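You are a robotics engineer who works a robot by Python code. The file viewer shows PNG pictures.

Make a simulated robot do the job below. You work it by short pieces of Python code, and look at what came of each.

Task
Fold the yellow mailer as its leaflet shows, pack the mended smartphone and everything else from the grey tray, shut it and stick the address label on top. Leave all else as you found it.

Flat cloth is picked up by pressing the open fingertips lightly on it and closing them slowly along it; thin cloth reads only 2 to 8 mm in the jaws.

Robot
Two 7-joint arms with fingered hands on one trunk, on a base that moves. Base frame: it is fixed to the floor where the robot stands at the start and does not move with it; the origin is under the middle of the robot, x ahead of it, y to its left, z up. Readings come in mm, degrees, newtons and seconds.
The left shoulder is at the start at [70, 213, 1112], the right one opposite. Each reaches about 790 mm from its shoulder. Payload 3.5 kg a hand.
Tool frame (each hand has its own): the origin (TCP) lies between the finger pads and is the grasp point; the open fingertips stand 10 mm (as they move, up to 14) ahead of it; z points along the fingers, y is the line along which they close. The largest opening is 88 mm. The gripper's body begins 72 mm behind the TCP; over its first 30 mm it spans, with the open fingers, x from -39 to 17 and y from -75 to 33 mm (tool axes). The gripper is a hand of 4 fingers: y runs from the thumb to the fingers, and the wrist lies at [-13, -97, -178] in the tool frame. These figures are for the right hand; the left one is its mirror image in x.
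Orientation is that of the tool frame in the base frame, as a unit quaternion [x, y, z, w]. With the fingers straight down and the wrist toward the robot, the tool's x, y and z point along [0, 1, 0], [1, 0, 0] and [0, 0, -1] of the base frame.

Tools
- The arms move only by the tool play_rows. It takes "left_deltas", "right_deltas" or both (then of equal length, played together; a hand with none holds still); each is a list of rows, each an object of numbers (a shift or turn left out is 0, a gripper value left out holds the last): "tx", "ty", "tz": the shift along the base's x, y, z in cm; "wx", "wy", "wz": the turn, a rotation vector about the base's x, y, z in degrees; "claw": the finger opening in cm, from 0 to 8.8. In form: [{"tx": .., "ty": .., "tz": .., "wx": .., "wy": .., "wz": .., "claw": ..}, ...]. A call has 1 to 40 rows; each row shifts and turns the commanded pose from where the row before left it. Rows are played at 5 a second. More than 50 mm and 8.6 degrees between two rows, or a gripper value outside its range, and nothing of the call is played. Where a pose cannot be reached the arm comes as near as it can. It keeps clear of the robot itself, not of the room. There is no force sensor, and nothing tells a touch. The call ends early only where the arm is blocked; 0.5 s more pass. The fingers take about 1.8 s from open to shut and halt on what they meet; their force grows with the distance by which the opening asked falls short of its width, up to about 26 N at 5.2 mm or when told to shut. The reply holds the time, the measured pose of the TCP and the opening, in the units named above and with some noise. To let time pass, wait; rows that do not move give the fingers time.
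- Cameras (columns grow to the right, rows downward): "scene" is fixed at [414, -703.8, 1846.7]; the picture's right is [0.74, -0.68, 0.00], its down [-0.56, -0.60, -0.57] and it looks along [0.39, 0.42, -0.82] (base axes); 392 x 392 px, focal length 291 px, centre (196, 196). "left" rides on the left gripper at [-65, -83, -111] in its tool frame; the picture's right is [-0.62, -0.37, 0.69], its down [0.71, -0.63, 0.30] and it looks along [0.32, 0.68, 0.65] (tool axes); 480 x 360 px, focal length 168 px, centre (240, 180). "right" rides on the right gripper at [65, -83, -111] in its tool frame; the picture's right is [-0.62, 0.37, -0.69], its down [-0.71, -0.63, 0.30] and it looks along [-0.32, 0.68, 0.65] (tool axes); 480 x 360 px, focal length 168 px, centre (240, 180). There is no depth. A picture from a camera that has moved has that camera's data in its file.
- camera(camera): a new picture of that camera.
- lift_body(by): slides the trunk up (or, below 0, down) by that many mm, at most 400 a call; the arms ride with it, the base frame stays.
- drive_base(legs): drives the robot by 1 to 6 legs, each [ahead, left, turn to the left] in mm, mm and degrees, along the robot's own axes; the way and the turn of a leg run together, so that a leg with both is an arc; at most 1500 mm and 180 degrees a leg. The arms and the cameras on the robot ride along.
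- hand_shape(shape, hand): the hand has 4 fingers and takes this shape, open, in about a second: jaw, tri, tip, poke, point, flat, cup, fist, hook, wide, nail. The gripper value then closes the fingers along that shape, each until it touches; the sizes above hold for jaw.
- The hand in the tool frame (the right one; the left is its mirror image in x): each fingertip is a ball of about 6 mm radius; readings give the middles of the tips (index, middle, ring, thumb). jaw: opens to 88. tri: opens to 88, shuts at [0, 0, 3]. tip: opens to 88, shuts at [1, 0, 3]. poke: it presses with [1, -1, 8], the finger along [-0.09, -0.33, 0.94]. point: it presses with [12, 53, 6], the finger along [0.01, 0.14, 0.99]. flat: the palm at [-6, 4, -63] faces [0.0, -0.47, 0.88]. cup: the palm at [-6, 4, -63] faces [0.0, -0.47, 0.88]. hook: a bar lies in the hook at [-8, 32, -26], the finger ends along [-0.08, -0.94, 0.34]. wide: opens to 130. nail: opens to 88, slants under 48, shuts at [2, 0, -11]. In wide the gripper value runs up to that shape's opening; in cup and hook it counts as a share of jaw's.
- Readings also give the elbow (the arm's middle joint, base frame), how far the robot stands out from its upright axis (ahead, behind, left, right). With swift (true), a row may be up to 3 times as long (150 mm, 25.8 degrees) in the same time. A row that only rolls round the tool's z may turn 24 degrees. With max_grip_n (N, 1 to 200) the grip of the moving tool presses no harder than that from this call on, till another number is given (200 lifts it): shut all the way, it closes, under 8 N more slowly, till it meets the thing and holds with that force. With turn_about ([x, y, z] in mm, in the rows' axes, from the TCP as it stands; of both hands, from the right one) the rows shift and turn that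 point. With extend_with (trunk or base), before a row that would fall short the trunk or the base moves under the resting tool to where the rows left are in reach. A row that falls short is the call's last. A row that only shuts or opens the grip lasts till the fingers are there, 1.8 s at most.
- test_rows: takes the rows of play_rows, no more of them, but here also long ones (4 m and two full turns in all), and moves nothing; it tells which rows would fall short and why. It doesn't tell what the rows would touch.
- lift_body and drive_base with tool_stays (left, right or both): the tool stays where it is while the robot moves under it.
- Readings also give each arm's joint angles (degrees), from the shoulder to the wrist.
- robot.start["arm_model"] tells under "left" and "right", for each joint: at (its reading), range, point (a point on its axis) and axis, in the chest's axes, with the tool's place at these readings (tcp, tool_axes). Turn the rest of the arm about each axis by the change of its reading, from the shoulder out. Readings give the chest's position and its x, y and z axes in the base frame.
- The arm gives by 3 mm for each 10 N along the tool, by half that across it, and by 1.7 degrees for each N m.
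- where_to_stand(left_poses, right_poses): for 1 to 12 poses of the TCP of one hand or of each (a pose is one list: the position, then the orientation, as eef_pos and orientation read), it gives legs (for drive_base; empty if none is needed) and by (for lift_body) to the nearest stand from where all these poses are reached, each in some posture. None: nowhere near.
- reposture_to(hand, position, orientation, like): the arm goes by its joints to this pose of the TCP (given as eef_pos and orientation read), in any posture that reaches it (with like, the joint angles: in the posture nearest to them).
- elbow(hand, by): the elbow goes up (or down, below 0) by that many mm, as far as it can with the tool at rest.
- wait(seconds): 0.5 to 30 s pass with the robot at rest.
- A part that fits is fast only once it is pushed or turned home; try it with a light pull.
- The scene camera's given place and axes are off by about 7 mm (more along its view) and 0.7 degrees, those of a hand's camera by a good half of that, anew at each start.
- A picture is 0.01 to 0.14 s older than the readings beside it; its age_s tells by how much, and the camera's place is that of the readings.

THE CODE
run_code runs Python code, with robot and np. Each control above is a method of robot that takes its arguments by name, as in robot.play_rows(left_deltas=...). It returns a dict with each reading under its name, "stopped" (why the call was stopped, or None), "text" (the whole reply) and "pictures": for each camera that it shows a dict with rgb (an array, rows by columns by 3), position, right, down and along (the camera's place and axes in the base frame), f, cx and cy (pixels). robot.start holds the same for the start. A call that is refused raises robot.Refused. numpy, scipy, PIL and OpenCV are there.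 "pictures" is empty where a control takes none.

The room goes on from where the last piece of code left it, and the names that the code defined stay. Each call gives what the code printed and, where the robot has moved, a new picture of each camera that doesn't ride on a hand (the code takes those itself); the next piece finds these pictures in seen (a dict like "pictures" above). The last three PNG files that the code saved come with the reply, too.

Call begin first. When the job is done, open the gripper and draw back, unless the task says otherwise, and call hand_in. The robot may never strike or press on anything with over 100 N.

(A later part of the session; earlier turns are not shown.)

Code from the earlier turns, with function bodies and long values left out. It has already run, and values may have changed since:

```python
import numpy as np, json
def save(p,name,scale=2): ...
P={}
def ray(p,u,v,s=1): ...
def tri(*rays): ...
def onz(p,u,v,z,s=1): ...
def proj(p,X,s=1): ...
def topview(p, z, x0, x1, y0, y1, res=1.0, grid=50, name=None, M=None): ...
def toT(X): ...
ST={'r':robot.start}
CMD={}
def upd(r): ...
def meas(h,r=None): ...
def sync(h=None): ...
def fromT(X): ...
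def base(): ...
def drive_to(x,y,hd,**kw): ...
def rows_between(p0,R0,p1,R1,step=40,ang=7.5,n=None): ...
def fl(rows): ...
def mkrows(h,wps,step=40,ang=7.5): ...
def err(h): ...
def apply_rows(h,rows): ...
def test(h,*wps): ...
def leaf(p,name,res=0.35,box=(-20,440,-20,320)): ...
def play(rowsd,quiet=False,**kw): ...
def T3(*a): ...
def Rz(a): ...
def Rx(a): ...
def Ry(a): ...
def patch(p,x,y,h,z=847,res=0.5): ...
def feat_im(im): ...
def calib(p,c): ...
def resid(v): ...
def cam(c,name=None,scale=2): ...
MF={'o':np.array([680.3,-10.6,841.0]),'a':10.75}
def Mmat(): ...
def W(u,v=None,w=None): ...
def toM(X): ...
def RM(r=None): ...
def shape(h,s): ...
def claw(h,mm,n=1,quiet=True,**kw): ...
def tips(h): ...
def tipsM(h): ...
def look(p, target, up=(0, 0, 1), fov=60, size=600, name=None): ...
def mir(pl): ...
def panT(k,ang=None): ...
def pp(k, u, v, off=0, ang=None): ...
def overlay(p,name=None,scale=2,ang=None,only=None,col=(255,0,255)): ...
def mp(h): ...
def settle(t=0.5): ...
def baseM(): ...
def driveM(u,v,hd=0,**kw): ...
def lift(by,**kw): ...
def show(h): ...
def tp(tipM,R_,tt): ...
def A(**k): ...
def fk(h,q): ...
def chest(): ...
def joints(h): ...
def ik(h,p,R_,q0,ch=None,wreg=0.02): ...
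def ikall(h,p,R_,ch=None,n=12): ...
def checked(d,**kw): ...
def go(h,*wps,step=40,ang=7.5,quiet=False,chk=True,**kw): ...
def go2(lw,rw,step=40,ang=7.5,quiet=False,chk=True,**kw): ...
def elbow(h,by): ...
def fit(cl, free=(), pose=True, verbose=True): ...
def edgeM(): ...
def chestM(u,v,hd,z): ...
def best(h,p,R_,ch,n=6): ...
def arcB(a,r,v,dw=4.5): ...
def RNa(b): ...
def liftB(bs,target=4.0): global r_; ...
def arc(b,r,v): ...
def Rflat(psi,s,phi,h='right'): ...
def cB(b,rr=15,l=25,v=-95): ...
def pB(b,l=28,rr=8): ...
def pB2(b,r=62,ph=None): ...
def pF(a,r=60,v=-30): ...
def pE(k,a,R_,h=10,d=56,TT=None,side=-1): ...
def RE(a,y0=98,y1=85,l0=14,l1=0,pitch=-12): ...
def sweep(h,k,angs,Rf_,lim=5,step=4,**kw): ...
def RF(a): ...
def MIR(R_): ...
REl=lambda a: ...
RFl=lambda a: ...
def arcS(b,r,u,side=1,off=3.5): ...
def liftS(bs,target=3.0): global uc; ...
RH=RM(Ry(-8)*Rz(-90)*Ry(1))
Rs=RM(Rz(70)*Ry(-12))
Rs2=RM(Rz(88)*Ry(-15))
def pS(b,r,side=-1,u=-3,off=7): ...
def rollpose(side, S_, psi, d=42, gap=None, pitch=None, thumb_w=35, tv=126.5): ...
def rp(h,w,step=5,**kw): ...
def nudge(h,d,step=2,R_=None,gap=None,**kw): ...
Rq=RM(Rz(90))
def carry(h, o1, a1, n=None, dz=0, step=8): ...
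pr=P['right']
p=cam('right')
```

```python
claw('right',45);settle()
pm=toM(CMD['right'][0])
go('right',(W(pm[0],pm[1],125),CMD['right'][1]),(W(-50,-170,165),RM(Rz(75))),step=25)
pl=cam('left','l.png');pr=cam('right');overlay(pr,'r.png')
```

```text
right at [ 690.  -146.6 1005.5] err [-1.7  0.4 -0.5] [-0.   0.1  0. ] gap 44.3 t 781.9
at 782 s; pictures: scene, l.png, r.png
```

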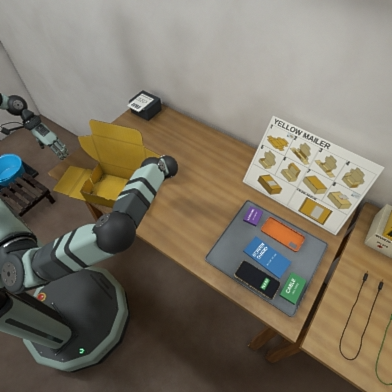

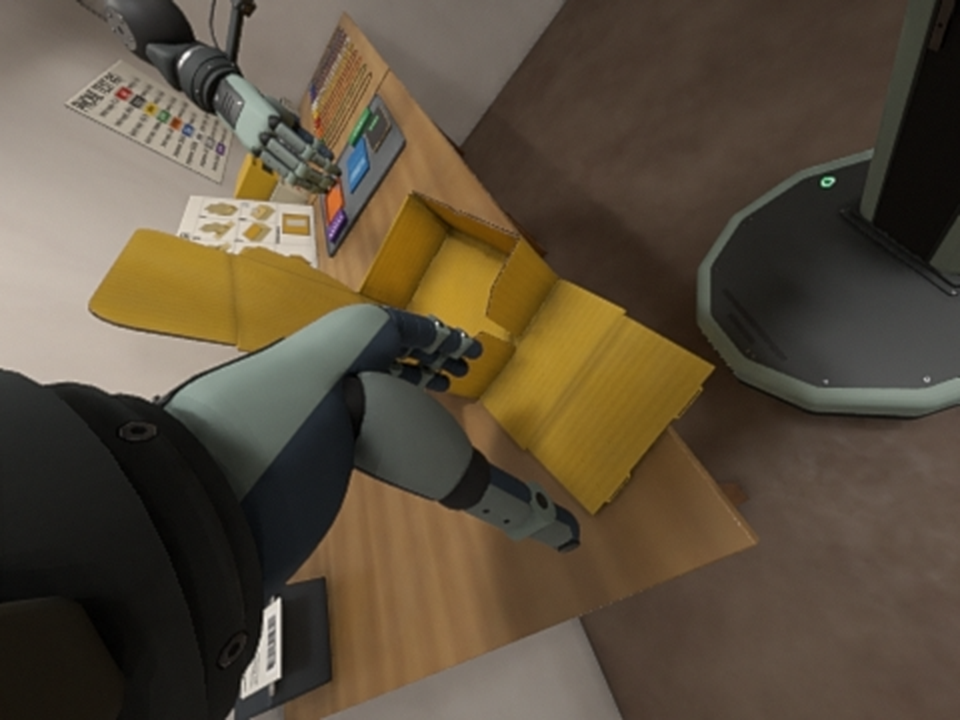

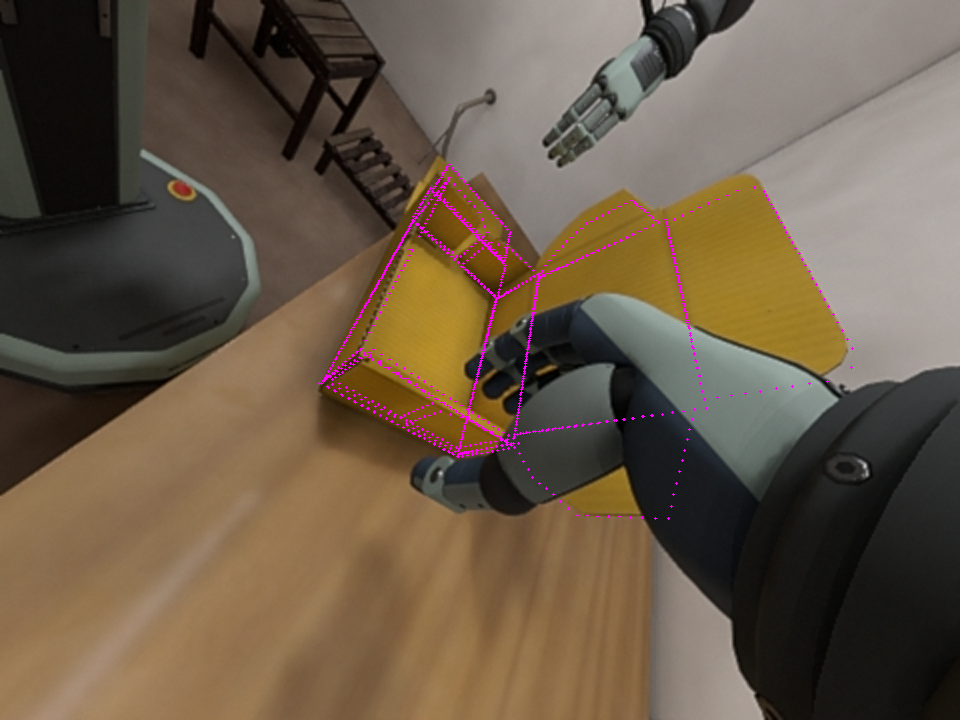

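```python
fit([(pl,714,368,2,'IL',-70.5,278),(pl,594,514,2,'IL',71,278),(pl,626,312,2,'SL',-77.5,196),(pl,557,277,2,'SL',-77.5,119),(pl,412,192,2,'F',-153,-116.5),(pl,518,238,2,'F',-153,116.5),(pr,319,390,2,'SR',-77.5,-119),(pr,439,156,2,'F',-153,116.5)],free=['F'])
overlay(pl,'l.png');print(toT(W(0,0,0)),baseM(),edgeM());show('left');show('right')
print(toT(W(-460,70,0)))
```

```text
MF {'o': array([652. ,  23.9, 841. ]), 'a': np.float64(30.941076223793303)} {'F': 83.7} res px [ 0.8 -0.4  0.1  1.8 -1.1 -0.7  1.8  1.3 -1.  -1.1  0.4 -2.1 -0.2 -0.9 -1.5  5.7]
[ 641.9 -116.6  841. ] (array([-418.2,  210. ]), np.float64(-26.241076223793304)) [[6.0, 332.0], [-89.0, 48.0], [-185.0, -237.0]]
left tcpM [ 13.5 260.5 153.9] cmdM [ 14.2 260.1 150. ] tipsM [[-0.1, 214.1, 147.5], [13.0, 210.2, 146.5], [26.2, 207.3, 149.7], [22.7, 309.3, 157.7]]
right tcpM [ -55.1 -165.8  164.5] cmdM [ -53.8 -167.1  165. ] tipsM [[-50.5, -138.1, 161.5], [-36.0, -142.1, 161.3], [-24.4, -145.9, 164.7], [-64.2, -192.4, 162.2]]
[ 183.5 -196.5  841. ]
at 782 s; pictures: l.png
```

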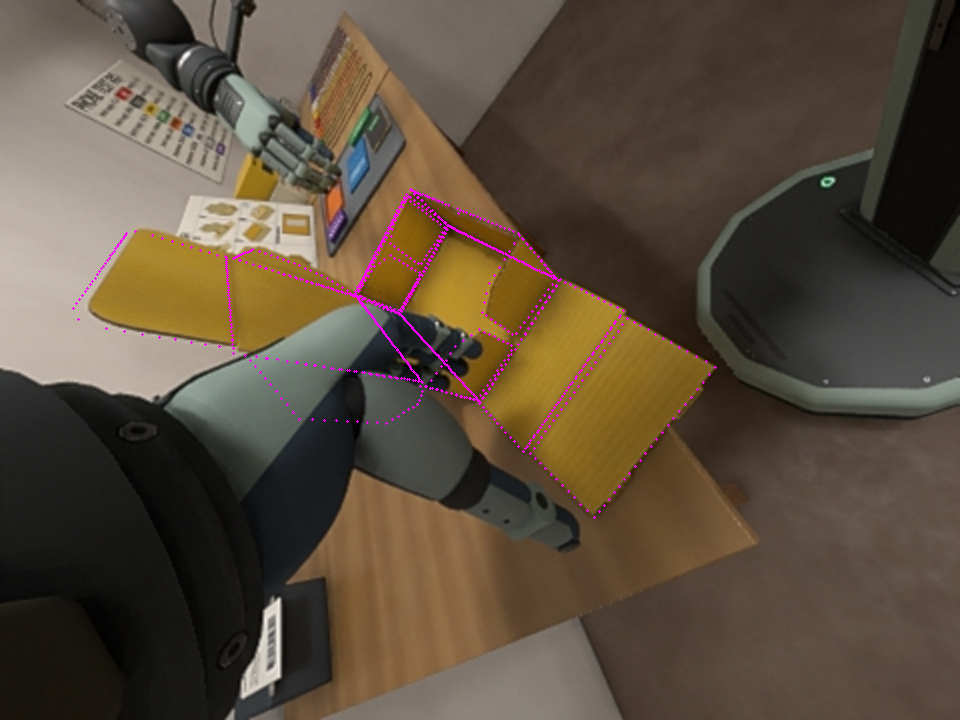

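```python
b=base();t=W(-460,70,0)
drive_to(t[0],t[1],b[2]);settle();sync();show('left');show('right')
driveM(-460,70,-6);show('left');show('right');print(joints('left'),joints('right'))
print(RH.as_quat(),Rs.as_quat(),Rs2.as_quat())
p=cam('left');overlay(p,'l.png')
```

```text
base [ 222.1 -155.     4.7] None
left tcpM [-28.6 121.7 154. ] cmdM [-28.6 121.7 154. ] tipsM [[-42.2, 75.3, 147.6], [-29.1, 71.4, 146.6], [-15.9, 68.5, 149.8], [-19.3, 170.5, 157.8]]
right tcpM [ -97.4 -306.4  165. ] cmdM [ -97.4 -306.4  165. ] tipsM [[-92.8, -278.7, 162.0], [-78.3, -282.7, 161.8], [-66.7, -286.4, 165.2], [-106.5, -332.9, 162.7]]
base [ 223.6 -149.2   25. ] None
baseM (array([-456.4,   71.9]), np.float64(-6.041076223793304))
left tcpM [-72.2 272.1 154. ] cmdM [-72.2 272.1 154. ] tipsM [[-69.0, 223.9, 147.6], [-55.3, 224.8, 146.6], [-41.9, 226.6, 149.8], [-80.4, 321.1, 157.8]]
right tcpM [  10.5 -156.5  164.6] cmdM [  10.5 -156.5  164.6] tipsM [[5.2, -129.0, 161.6], [20.2, -127.7, 161.3], [32.4, -127.2, 164.7], [11.2, -184.6, 162.3]]
[165.6   8.6 -28.3 127.6 -39.3 -36.9 -80.2] [ 132.8   37.8   43.4   88.7   33.8  -58.6 -116.2]
[ 1.  -0.   0.1 -0. ] [0.2 1.  0.1 0. ] [0.  1.  0.1 0. ]
at 787 s; pictures: scene, l.png
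```

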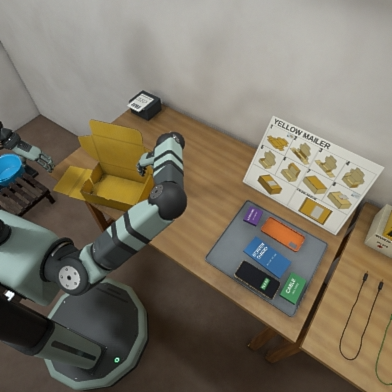

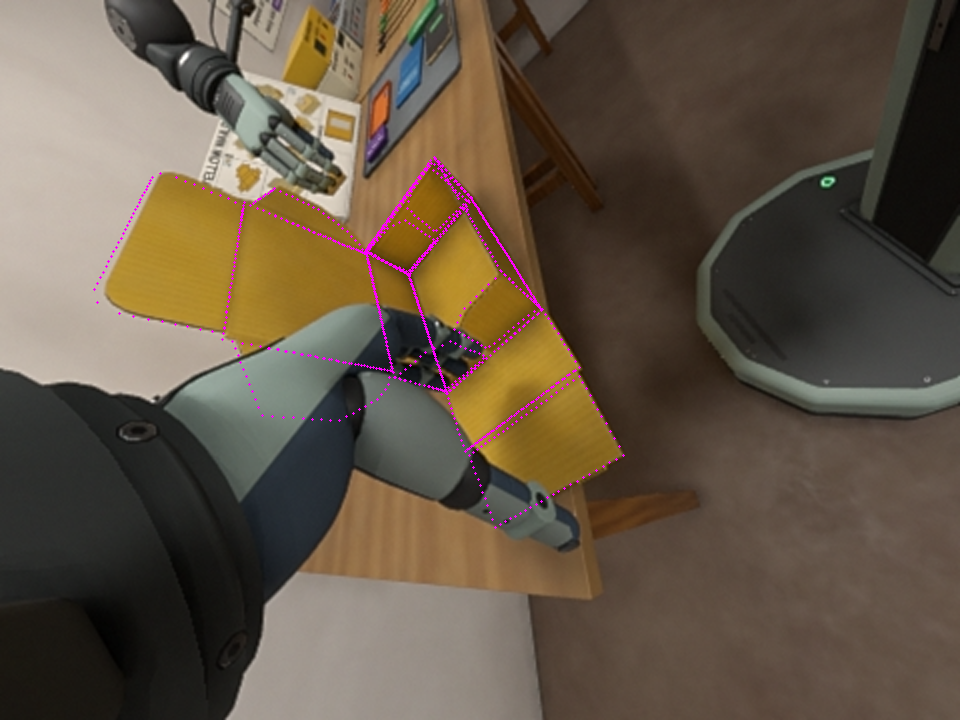

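```python
RHr=RM(Ry(-8)*Rz(90)*Ry(1))
go('right',(W(-3,-30,150),RHr,88))
go('right',(W(-3,-30,25),RHr),step=20);show('right')
go('right',(W(-3,-30,3),RHr),step=4);settle();show('right')
RsL=RM(Rz(-70)*Ry(-12));Rs2L=RM(Rz(-88)*Ry(-15))
go('left',(W(-80,340,150),RsL))
shape('left','flat');settle();print(tips('left'));show('left')
p=cam('left');overlay(p,'l.png')
```

```text
right at [664.8  -0.5 992.7] err [-0.   2.8  1.7] [-0.2  0.1  0. ] gap 88.0 t 787.8
right at [664.6  -2.7 866.2] err [-0.2  0.6  0.2] [ 0.1 -0.   0.1] gap 88.0 t 789.6
right tcpM [ -2.9 -29.3  25.2] cmdM [ -3. -30.  25.] tipsM [[-8.2, 19.7, 22.1], [7.3, 20.4, 22.2], [20.5, 21.6, 27.7], [-3.1, -79.2, 25.0]]
right at [663.8  -0.5 850. ] err [-1.   2.8  6. ] [1.6 0.1 0.1] gap 86.8 t 791.1
right tcpM [ -2.3 -27.1   9. ] cmdM [ -3. -30.   3.] tipsM [[-7.6, 22.0, 7.1], [6.1, 21.7, 7.6], [21.0, 23.8, 13.0], [-2.6, -77.0, 7.6]]
left at [409.4 272.1 991.1] err [ 0.8 -2.3  0.1] [ 0.2 -0.   0.2] gap 85.0 t 793.4
[[ -9.   78.3 -17.7]
 [  9.1  89.1 -16.2]
 [ 27.1  81.  -20.2]
 [-33.9  47.8 -39.4]]
left tcpM [-80.5 337.5 150.3] cmdM [-80. 340. 150.] tipsM [[-63.7, 265.9, 183.8], [-43.0, 262.0, 184.6], [-29.1, 276.4, 186.8], [-99.0, 289.5, 198.6]]
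at 795 s; pictures: scene, l.png
```

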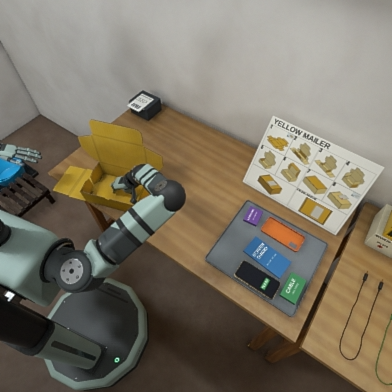

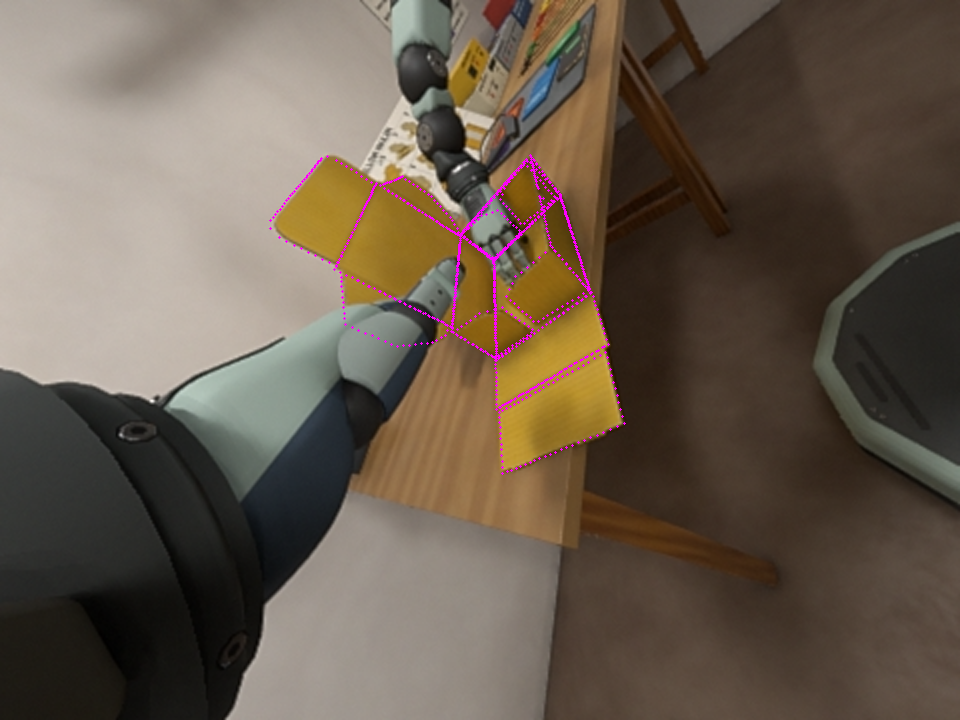

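```python
pl=P['left']
for px in [(562,544),(573,460),(600,270)]: print(toM(onz(pl,px[0],px[1],841,2)))
tl=tips('left');ring=tl[2];mid=tl[1]
go('left',tp((-70,325,50),RsL,ring),step=30);show('left')
go('left',tp((-70,325,-24),RsL,ring),step=15);show('left')
go('left',tp((-64,262,-24),RsL,ring),step=10);show('left')
p=cam('left');overlay(p,'l.png')
```

```text
[  7.3 353.2   0. ]
[-16.2 290.6   0. ]
[-93.6  93.4   0. ]
left at [353.1 291.2 854.6] err [ 3.6 -1.7  0.2] [ 0.2 -0.   0.3] gap 0.1 t 796.4
left tcpM [-118.9  382.9   13.6] cmdM [-121.1  386.2   13.4] tipsM [[-102.1, 311.3, 47.1], [-81.4, 307.4, 47.9], [-67.6, 321.9, 50.1], [-139.9, 334.7, 61.7]]
left at [348.  291.7 780.4] err [-1.5 -1.2 -0. ] [0.  0.  0.3] gap 0.1 t 797.9
left tcpM [-123.1  386.   -60.6] cmdM [-121.1  386.2  -60.6] tipsM [[-105.8, 314.2, -26.5], [-85.5, 310.5, -26.3], [-71.6, 325.0, -24.1], [-141.5, 337.7, -12.0]]
left at [388.9 239.6 782.9] err [ 1.8 -2.4  2.5] [ 0.2 -0.   0.3] gap 0.1 t 800.5
left tcpM [-114.8  320.3  -58.1] cmdM [-115.1  323.2  -60.6] tipsM [[-97.6, 248.4, -24.1], [-77.2, 244.7, -23.8], [-63.4, 259.2, -21.6], [-133.3, 271.9, -9.6]]
at 801 s; pictures: scene, l.png
```

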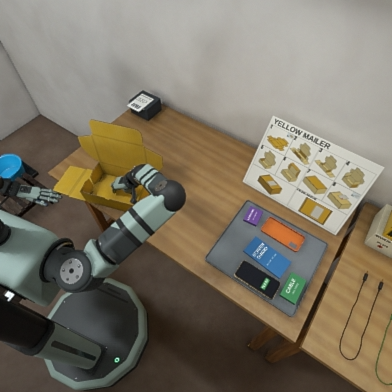

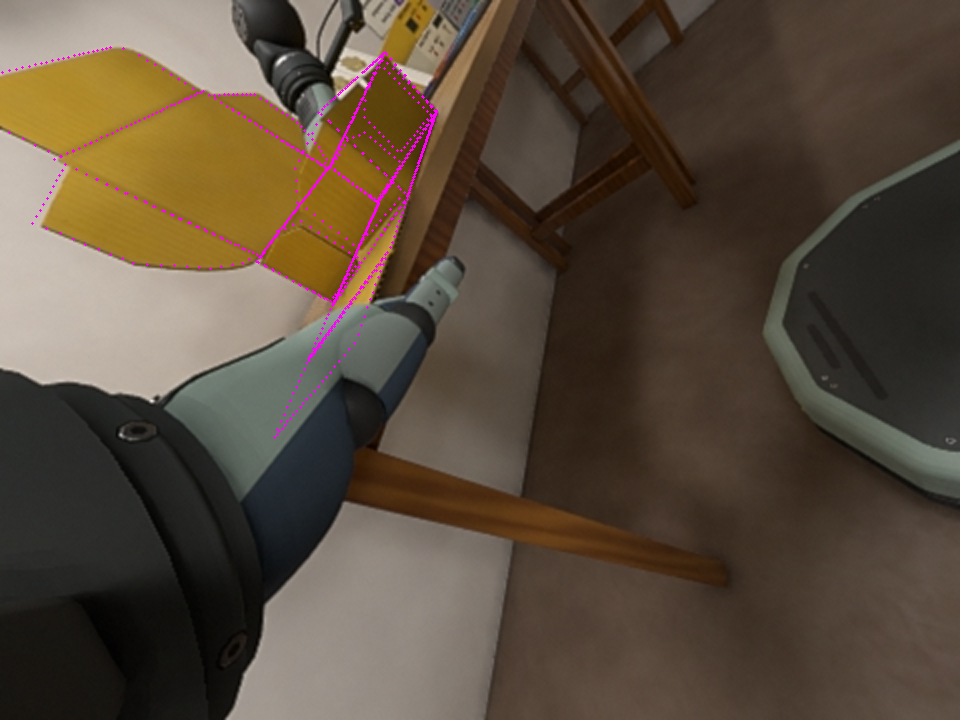

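```python
go('left',tp((-59,260,20),RsL,ring),step=8);show('left')
go('left',tp((-50,240,30),RsL,mid),step=8);show('left')
p=cam('left','l.png');p=cam('scene','s.png');print(err('right'))
```

```text
left at [394.5 241.  822.7] err [ 2.1 -1.8 -1.7] [ 0.2 -0.   0.3] gap 0.1 t 802.1
left tcpM [-109.2  318.6  -18.3] cmdM [-110.1  321.2  -16.6] tipsM [[-92.0, 246.7, 15.7], [-71.7, 243.1, 16.0], [-57.2, 256.5, 18.0], [-127.7, 270.2, 30.2]]
left at [417.  247.5 837.5] err [ 2.1 -2.3  0.9] [0.  0.  0.2] gap 0.1 t 803.4
left tcpM [-86.6 312.6  -3.5] cmdM [-87.2 315.6  -4.4] tipsM [[-71.0, 241.3, 27.9], [-49.4, 237.1, 31.6], [-35.7, 250.8, 33.4], [-105.1, 264.4, 45.1]]
(array([0.4, 2.8, 6.7]), array([1.8, 0.2, 0.1]))
at 804 s; pictures: scene, l.png, s.png
```

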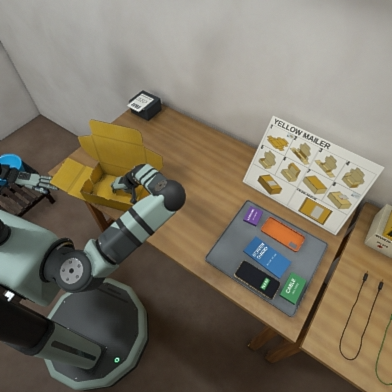

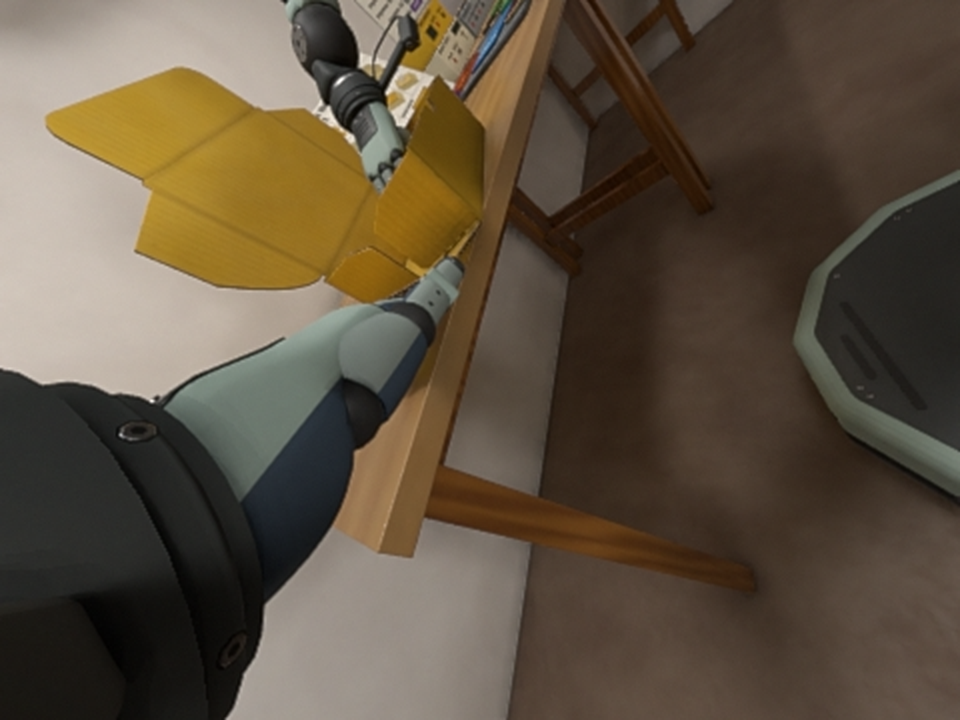

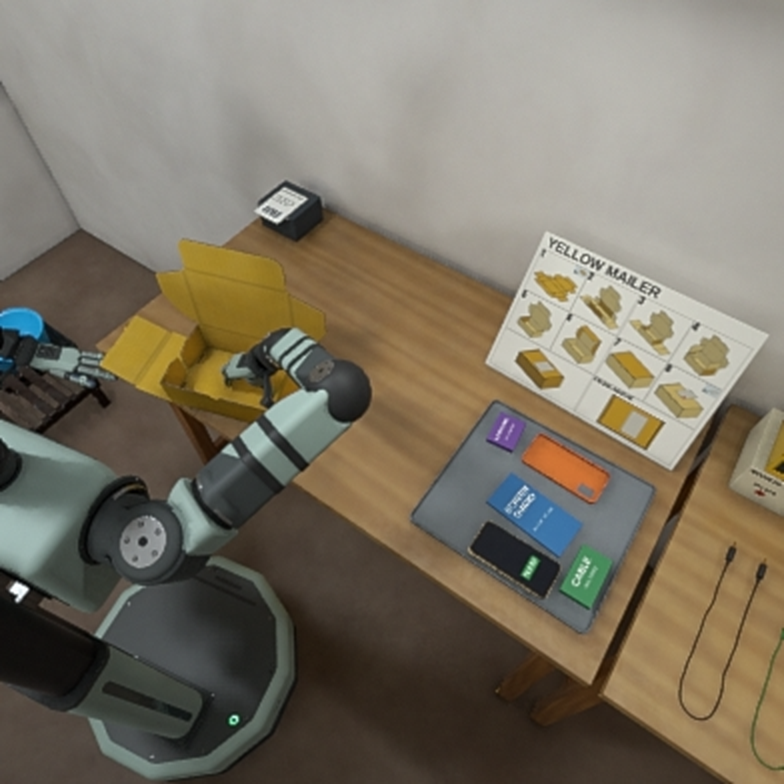

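```python
go('left',tp((-8,226,40),Rs2L,mid),step=8,ang=4);show('left')
for b,r in [(32,108),(42,100),(52,94),(62,90)]:
    go('left',tp(pS(b,r,1),Rs2L,mid),step=8,quiet=True);print(b,tipsM('left')[1].round(0),err('left')[0],err('right')[0])
p=cam('right');overlay(p,'r.png',ang=A(SL=62));p=cam('left');overlay(p,'l.png',ang=A(SL=62))
```

```text
left at [477.8 276.3 841.8] err [ 1.  -1.1 -0.5] [0.1 0.1 0.1] gap 0.1 t 808.3
left tcpM [-19.6 306.    0.8] cmdM [-20.  307.5   1.3] tipsM [[-26.7, 234.3, 38.5], [-7.2, 226.5, 36.6], [11.7, 232.8, 42.0], [-52.3, 268.4, 51.3]]
32 [ -4. 214.  48.] [-0.1 -2.3 -0.2] [0.2 2.9 6.5]
42 [ -3. 194.  70.] [ 1.4 -3.1  0.9] [0.2 3.  6.6]
52 [ -4. 180.  69.] [ 1.2 -3.  -1.2] [0.5 3.  6.9]
62 [ -3. 166.  76.] [ 1.2 -2.1 -0.4] [-0.   3.   6.9]
at 813 s; pictures: scene, r.png, l.png
```

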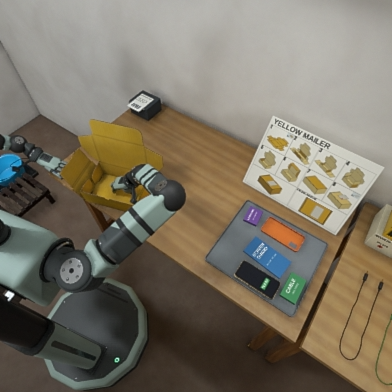

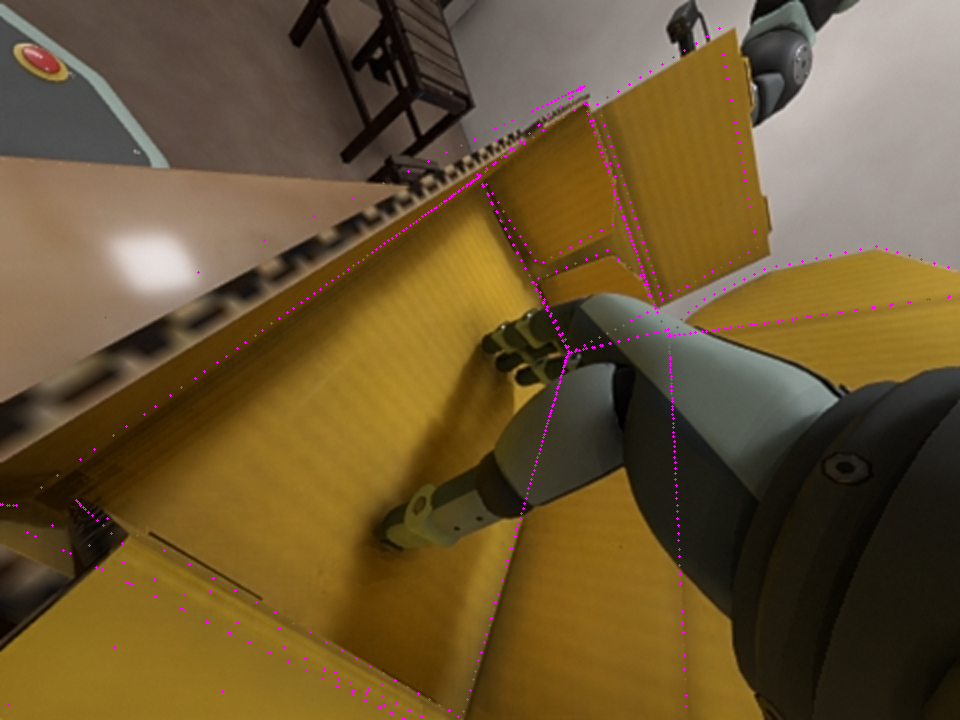

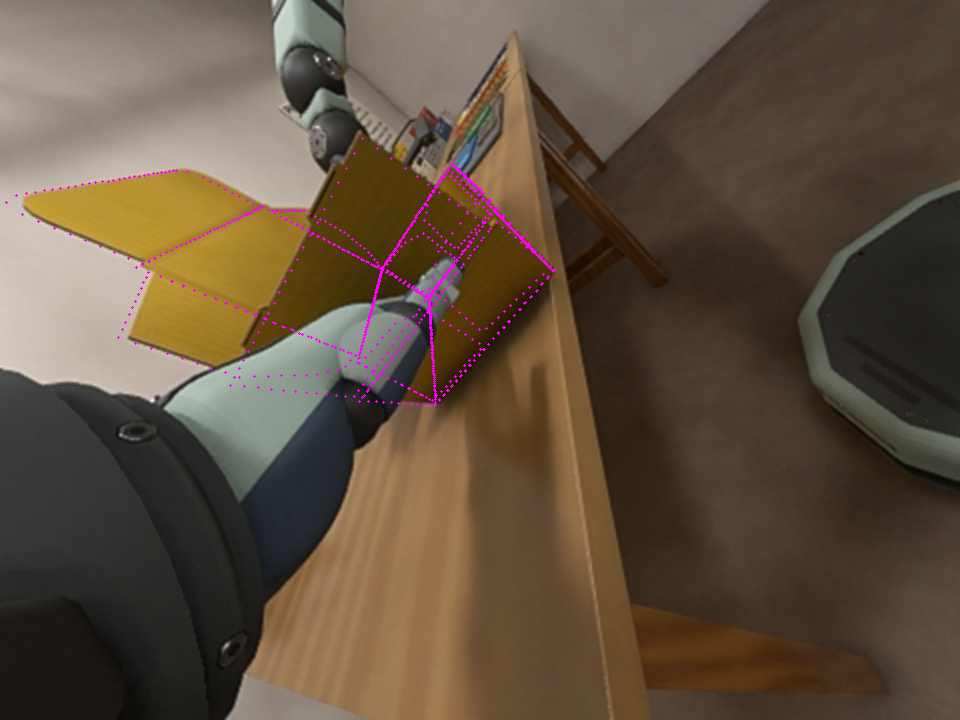

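```python
for b,r in [(72,80),(82,72),(90,68)]:
    go('left',tp(pS(b,r,1),Rs2L,mid),step=6,quiet=True);print(b,tipsM('left')[1].round(0),err('left')[0],err('right')[0])
p=cam('right');overlay(p,'r.png',ang=A(SL=90));p=cam('left');overlay(p,'l.png',ang=A(SL=90))
```

```text
72 [ -3. 146.  81.] [ 0.8 -2.8 -0.6] [-0.5  3.1  8. ]
82 [ -4. 131.  81.] [ 0.7 -3.7  2.9] [-0.5  3.   8. ]
90 [ -3. 124.  82.] [ 0.8 -1.5  4.7] [0.1 4.2 6.7]
at 819 s; pictures: scene, r.png, l.png
```

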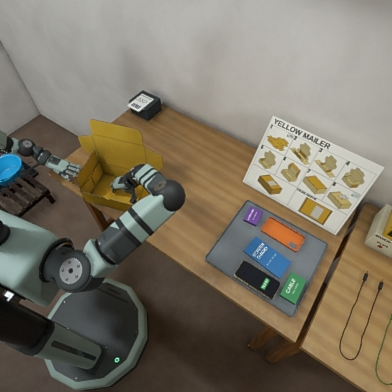

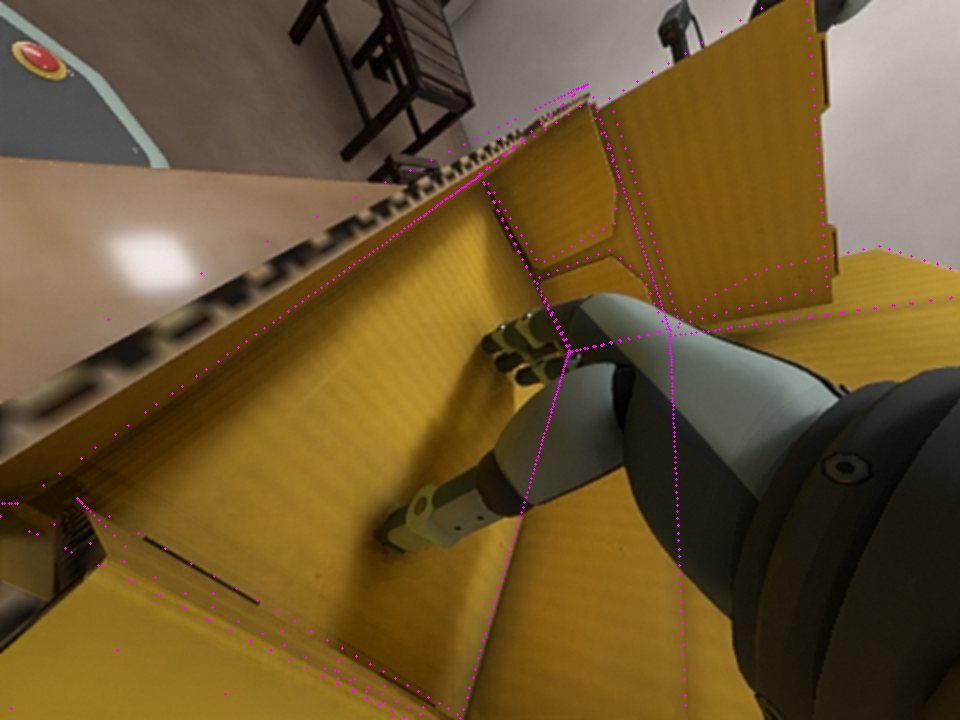

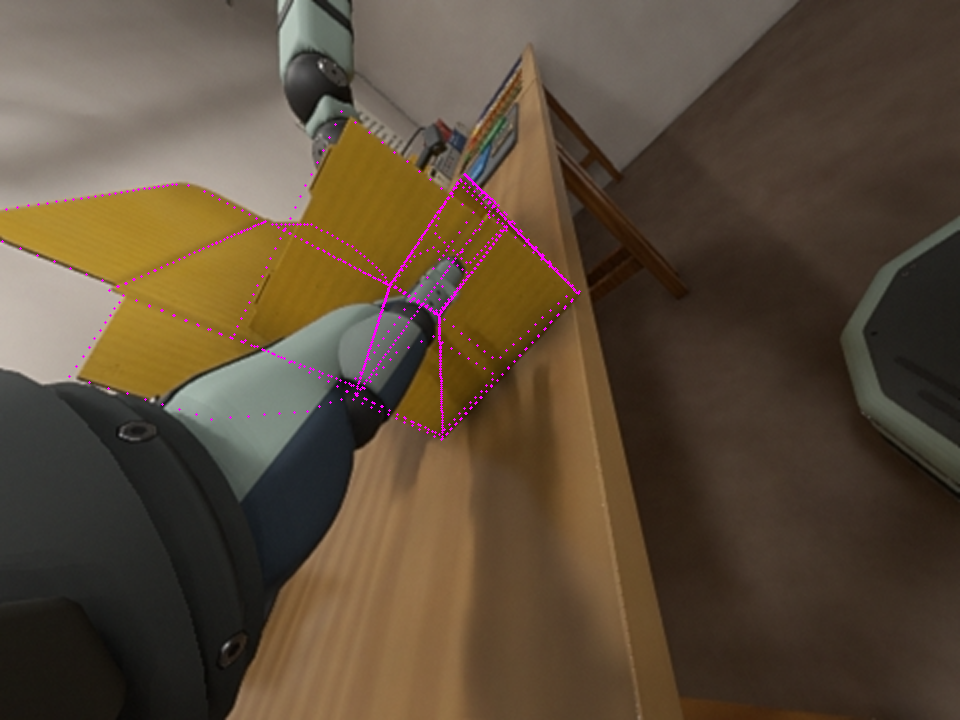

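```python
go('left',tp(pS(70,80,1),Rs2L,mid),tp(pS(50,92,1),Rs2L,mid),tp((-3,255,62),Rs2L,mid),step=12,quiet=True);show('left')
go('left',tp((-3,300,75),Rs2L,mid),step=20,quiet=True)
p=cam('right');overlay(p,'r.png',ang=A(SL=48));p=cam('left');overlay(p,'l.png',ang=A(SL=48))
for a in [(38,0,30,64,-52),(42,0,30,64,-52),(55,4,34,64,-52),(70,12,38,64,-50)]:
    w=rollpose(1,*a);print(toM(w[0]),toM(w[0]+w[1].apply([0,-38,1])))
```

```text
left tcpM [-16.4 332.9  23. ] cmdM [-15.  336.5  23.3] tipsM [[-23.8, 260.8, 60.0], [-4.7, 252.0, 61.3], [13.3, 259.9, 63.5], [-49.0, 295.3, 73.5]]
[ -6.  238.5  37.3] [ -6.  261.1   6.7]
[ -6.  233.8  43.7] [ -6.  256.4  13.1]
[ -6.  215.9  67.1] [ -6.  238.5  36.5]
[ -6.  185.6  89.3] [ -6.  209.3  59.5]
at 826 s; pictures: scene, r.png, l.png
```

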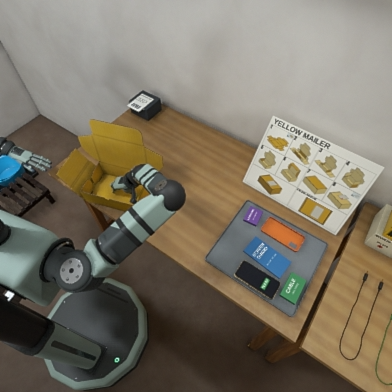

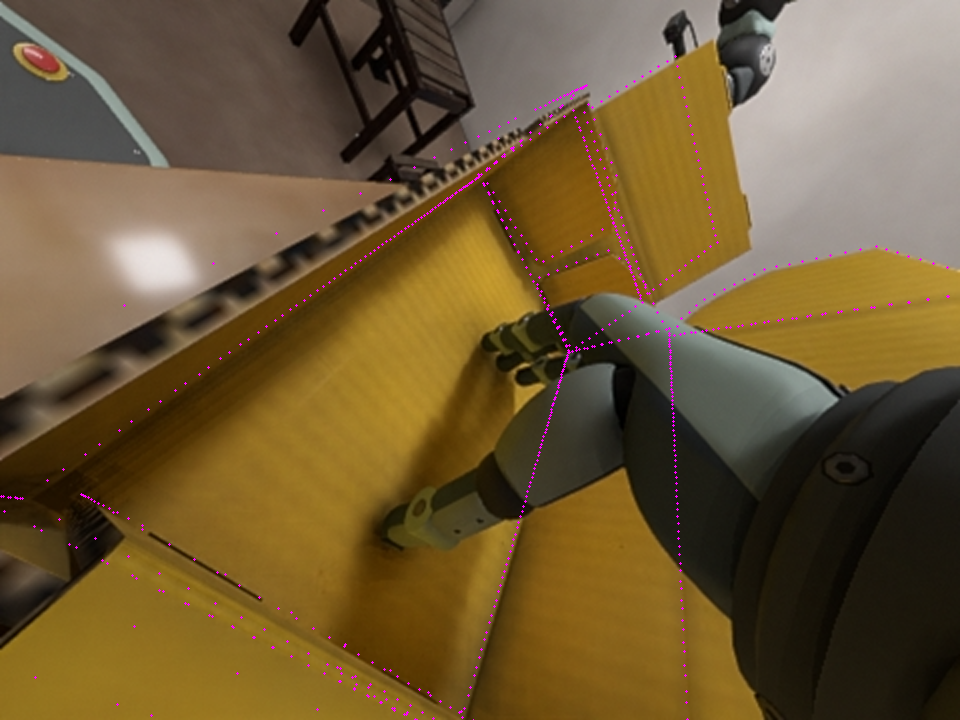

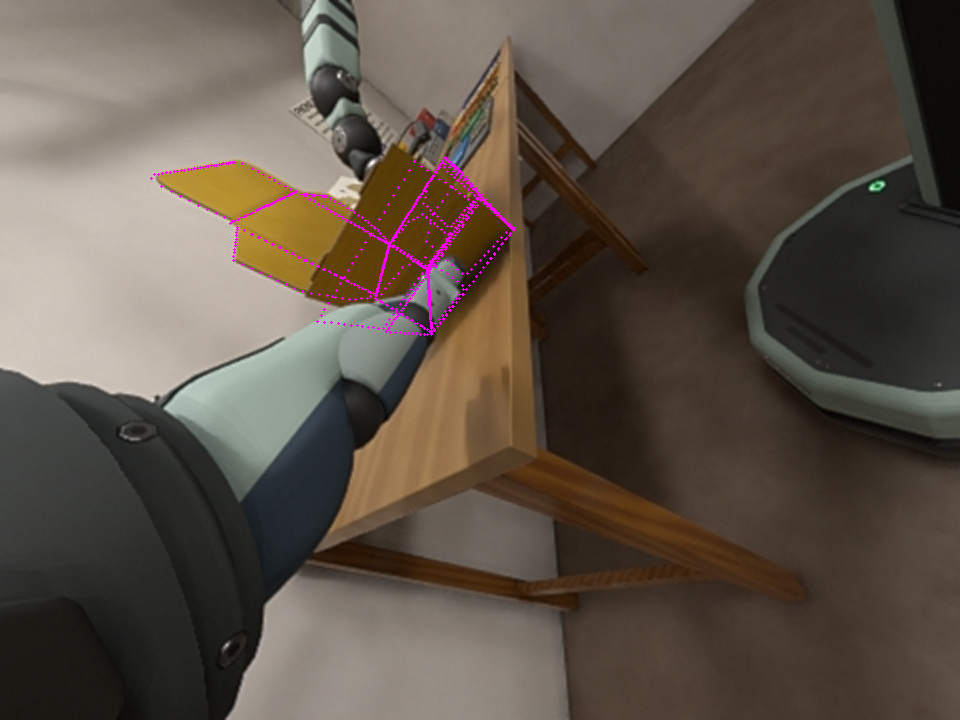

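```python
w0=rollpose(1,48,0,30,64,-52)
off=Rz(MF['a']).apply([0,90,25])
go('left',(w0[0]+off,w0[1]),step=25,quiet=True)
shape('left','jaw');claw('left',64);settle();show('left')
go('left',w0,step=12,quiet=True);show('left')
for a in [(55,4,34,64,-52),(70,12,38,64,-50),(85,22,42,64,-48),(90,40,42,64,-46)]: rp('left',rollpose(1,*a))
p=cam('right');overlay(p,'r.png',ang=A(SL=90,spL=20,IL=20));p=cam('left');overlay(p,'l.png',ang=A(SL=90,spL=20,IL=20))
```

```text
left tcpM [ -7.6 311.9  77.8] cmdM [ -6.  315.8  77.6] tipsM [[-12.2, 286.0, 105.4], [1.3, 286.1, 105.3], [16.0, 288.4, 108.0], [-8.0, 333.7, 46.6]]
left tcpM [ -4.7 220.6  51.5] cmdM [ -6.  225.8  52.6] tipsM [[-9.4, 194.7, 79.1], [4.1, 194.8, 79.0], [18.8, 197.0, 81.7], [-5.1, 242.4, 20.3]]
64 tips [[4.0, 186.0, 95.0], [-5.0, 234.0, 36.0]] err [ 3.4 -2.9  0.2] gap 62.4
64 tips [[3.0, 157.0, 117.0], [-6.0, 207.0, 60.0]] err [ 1.2 -1.1  0.9] gap 62.4
64 tips [[3.0, 116.0, 127.0], [-6.0, 168.0, 72.0]] err [ 2.  -2.   1.1] gap 61.3
64 tips [[3.0, 94.0, 121.0], [-6.0, 146.0, 68.0]] err [ 1.3 -1.4  0.7] gap 60.7
at 843 s; pictures: scene, r.png, l.png
```

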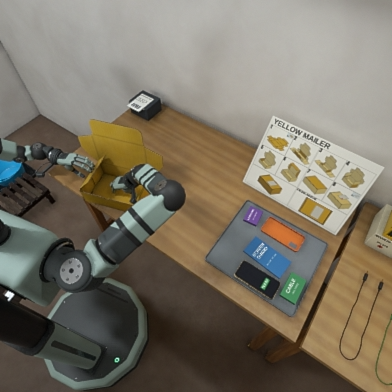

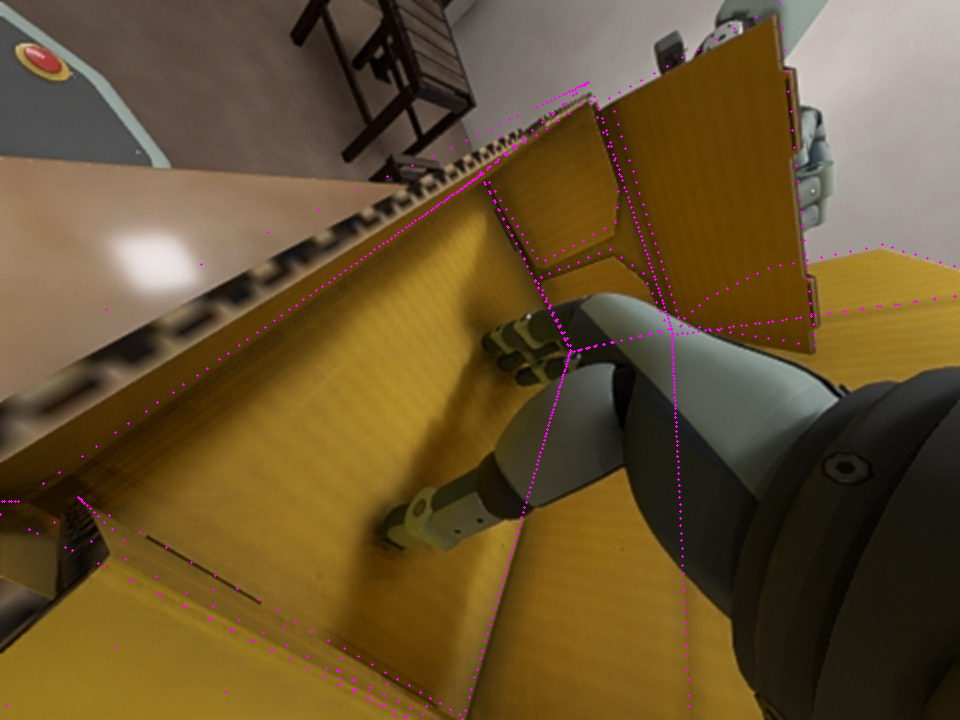

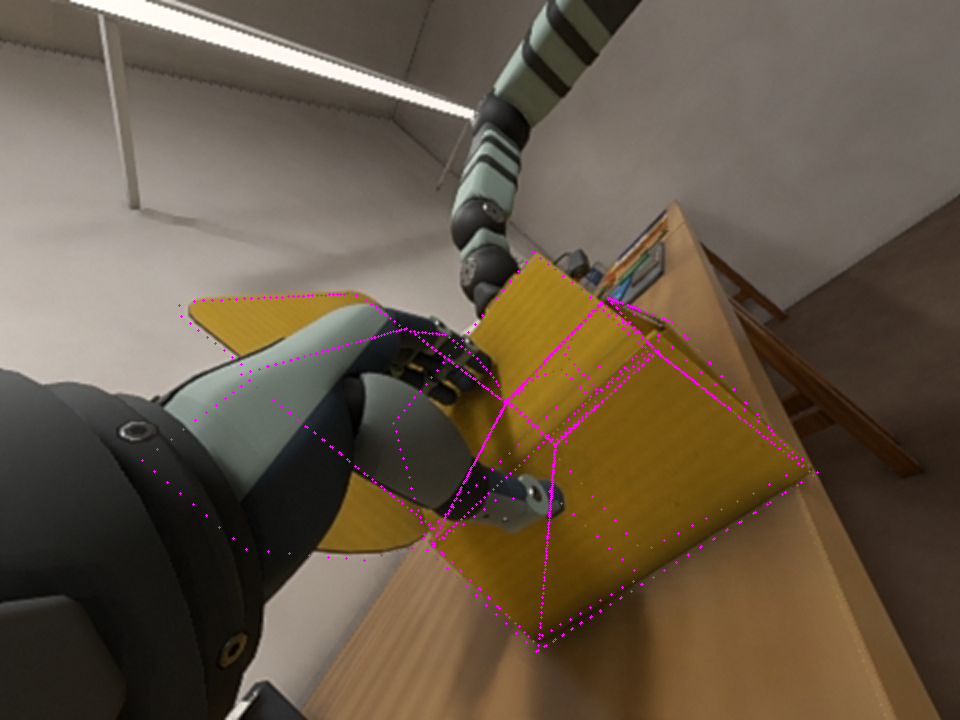

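```python
for a in [(90,55,42,64,-45),(90,72,42,64,-45),(90,90),(90,103),(90,116)]: rp('left',rollpose(1,*a))
print(err('right'))
p=cam('right');overlay(p,'r.png',ang=A(SL=90,spL=58,IL=58));p=cam('left');overlay(p,'l.png',ang=A(SL=90,spL=58,IL=58))
```

```text
64 tips [[4.0, 83.0, 116.0], [-6.0, 137.0, 62.0]] err [ 0.9 -1.8  2. ] gap 61.2
64 tips [[4.0, 75.0, 103.0], [-5.0, 130.0, 50.0]] err [ 1.4 -0.8  0.6] gap 61.8
65 tips [[4.0, 70.0, 90.0], [-5.0, 126.0, 34.0]] err [ 1.  -0.5 -0. ] gap 65.3
59 tips [[5.0, 67.0, 80.0], [-4.0, 124.0, 34.0]] err [ 3.2 -0.6 -0.1] gap 62.9
52 tips [[3.0, 68.0, 71.0], [-6.0, 125.0, 34.0]] err [ 1.2 -1.2  0.8] gap 57.7
(array([-1.6,  3.1,  6.5]), array([1.7, 0.2, 0.1]))
at 850 s; pictures: scene, r.png, l.png
```

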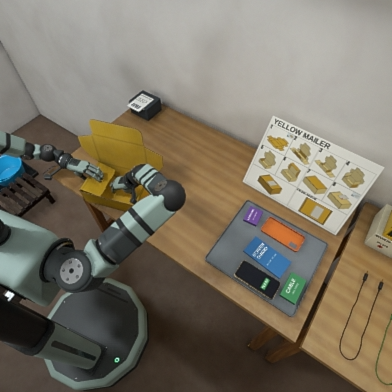

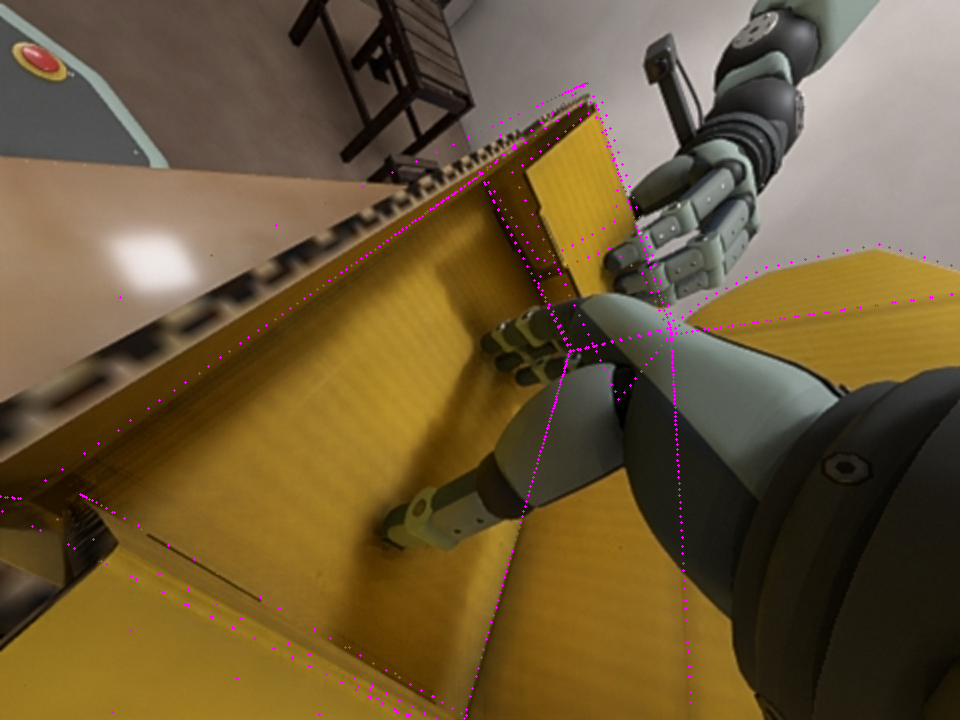

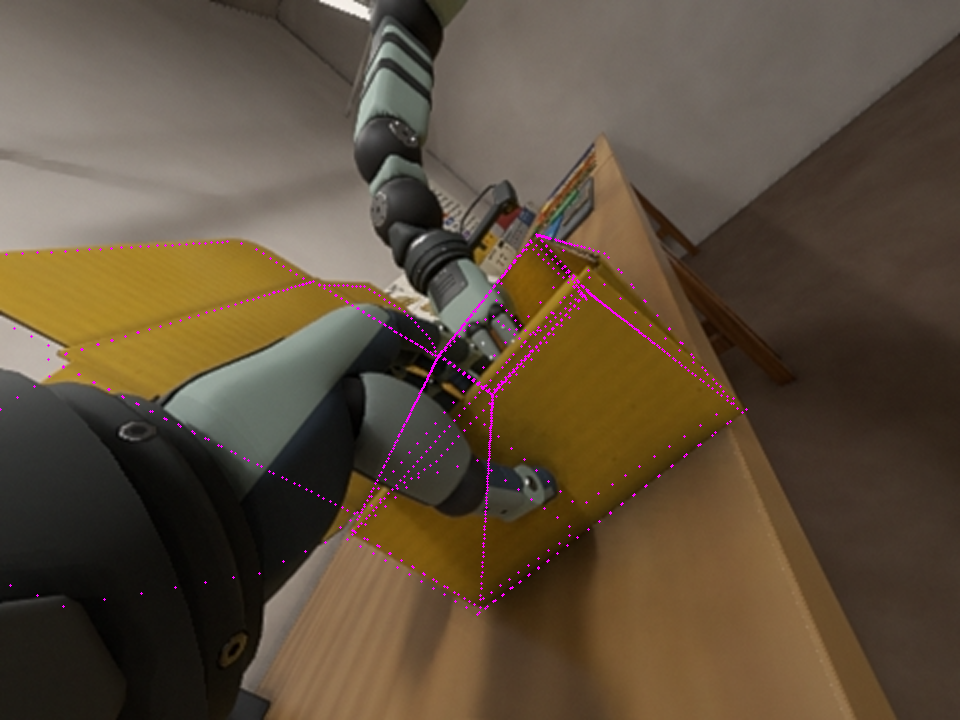

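```python
for a in [(90,130),(90,143),(90,155)]: rp('left',rollpose(1,*a))
print(err('right'))
p=cam('right');overlay(p,'r.png',ang=A(SL=90,spL=77,IL=77));look(p,W(0,110,35),fov=70,size=800,name='rl.png')
p=cam('left');overlay(p,'l.png',ang=A(SL=90,spL=77,IL=77))
```

```text
44 tips [[5.0, 72.0, 60.0], [-5.0, 125.0, 34.0]] err [ 1.6 -0.6  0.4] gap 49.4
36 tips [[4.0, 75.0, 53.0], [-4.0, 126.0, 35.0]] err [ 2.3 -1.   0.7] gap 40.4
28 tips [[4.0, 81.0, 44.0], [-4.0, 125.0, 35.0]] err [ 2.7 -1.9  0.1] gap 35.3
(array([-1.6,  3.1,  6. ]), array([1.7, 0.1, 0.2]))
at 857 s; pictures: scene, r.png, rl.png, l.png
```

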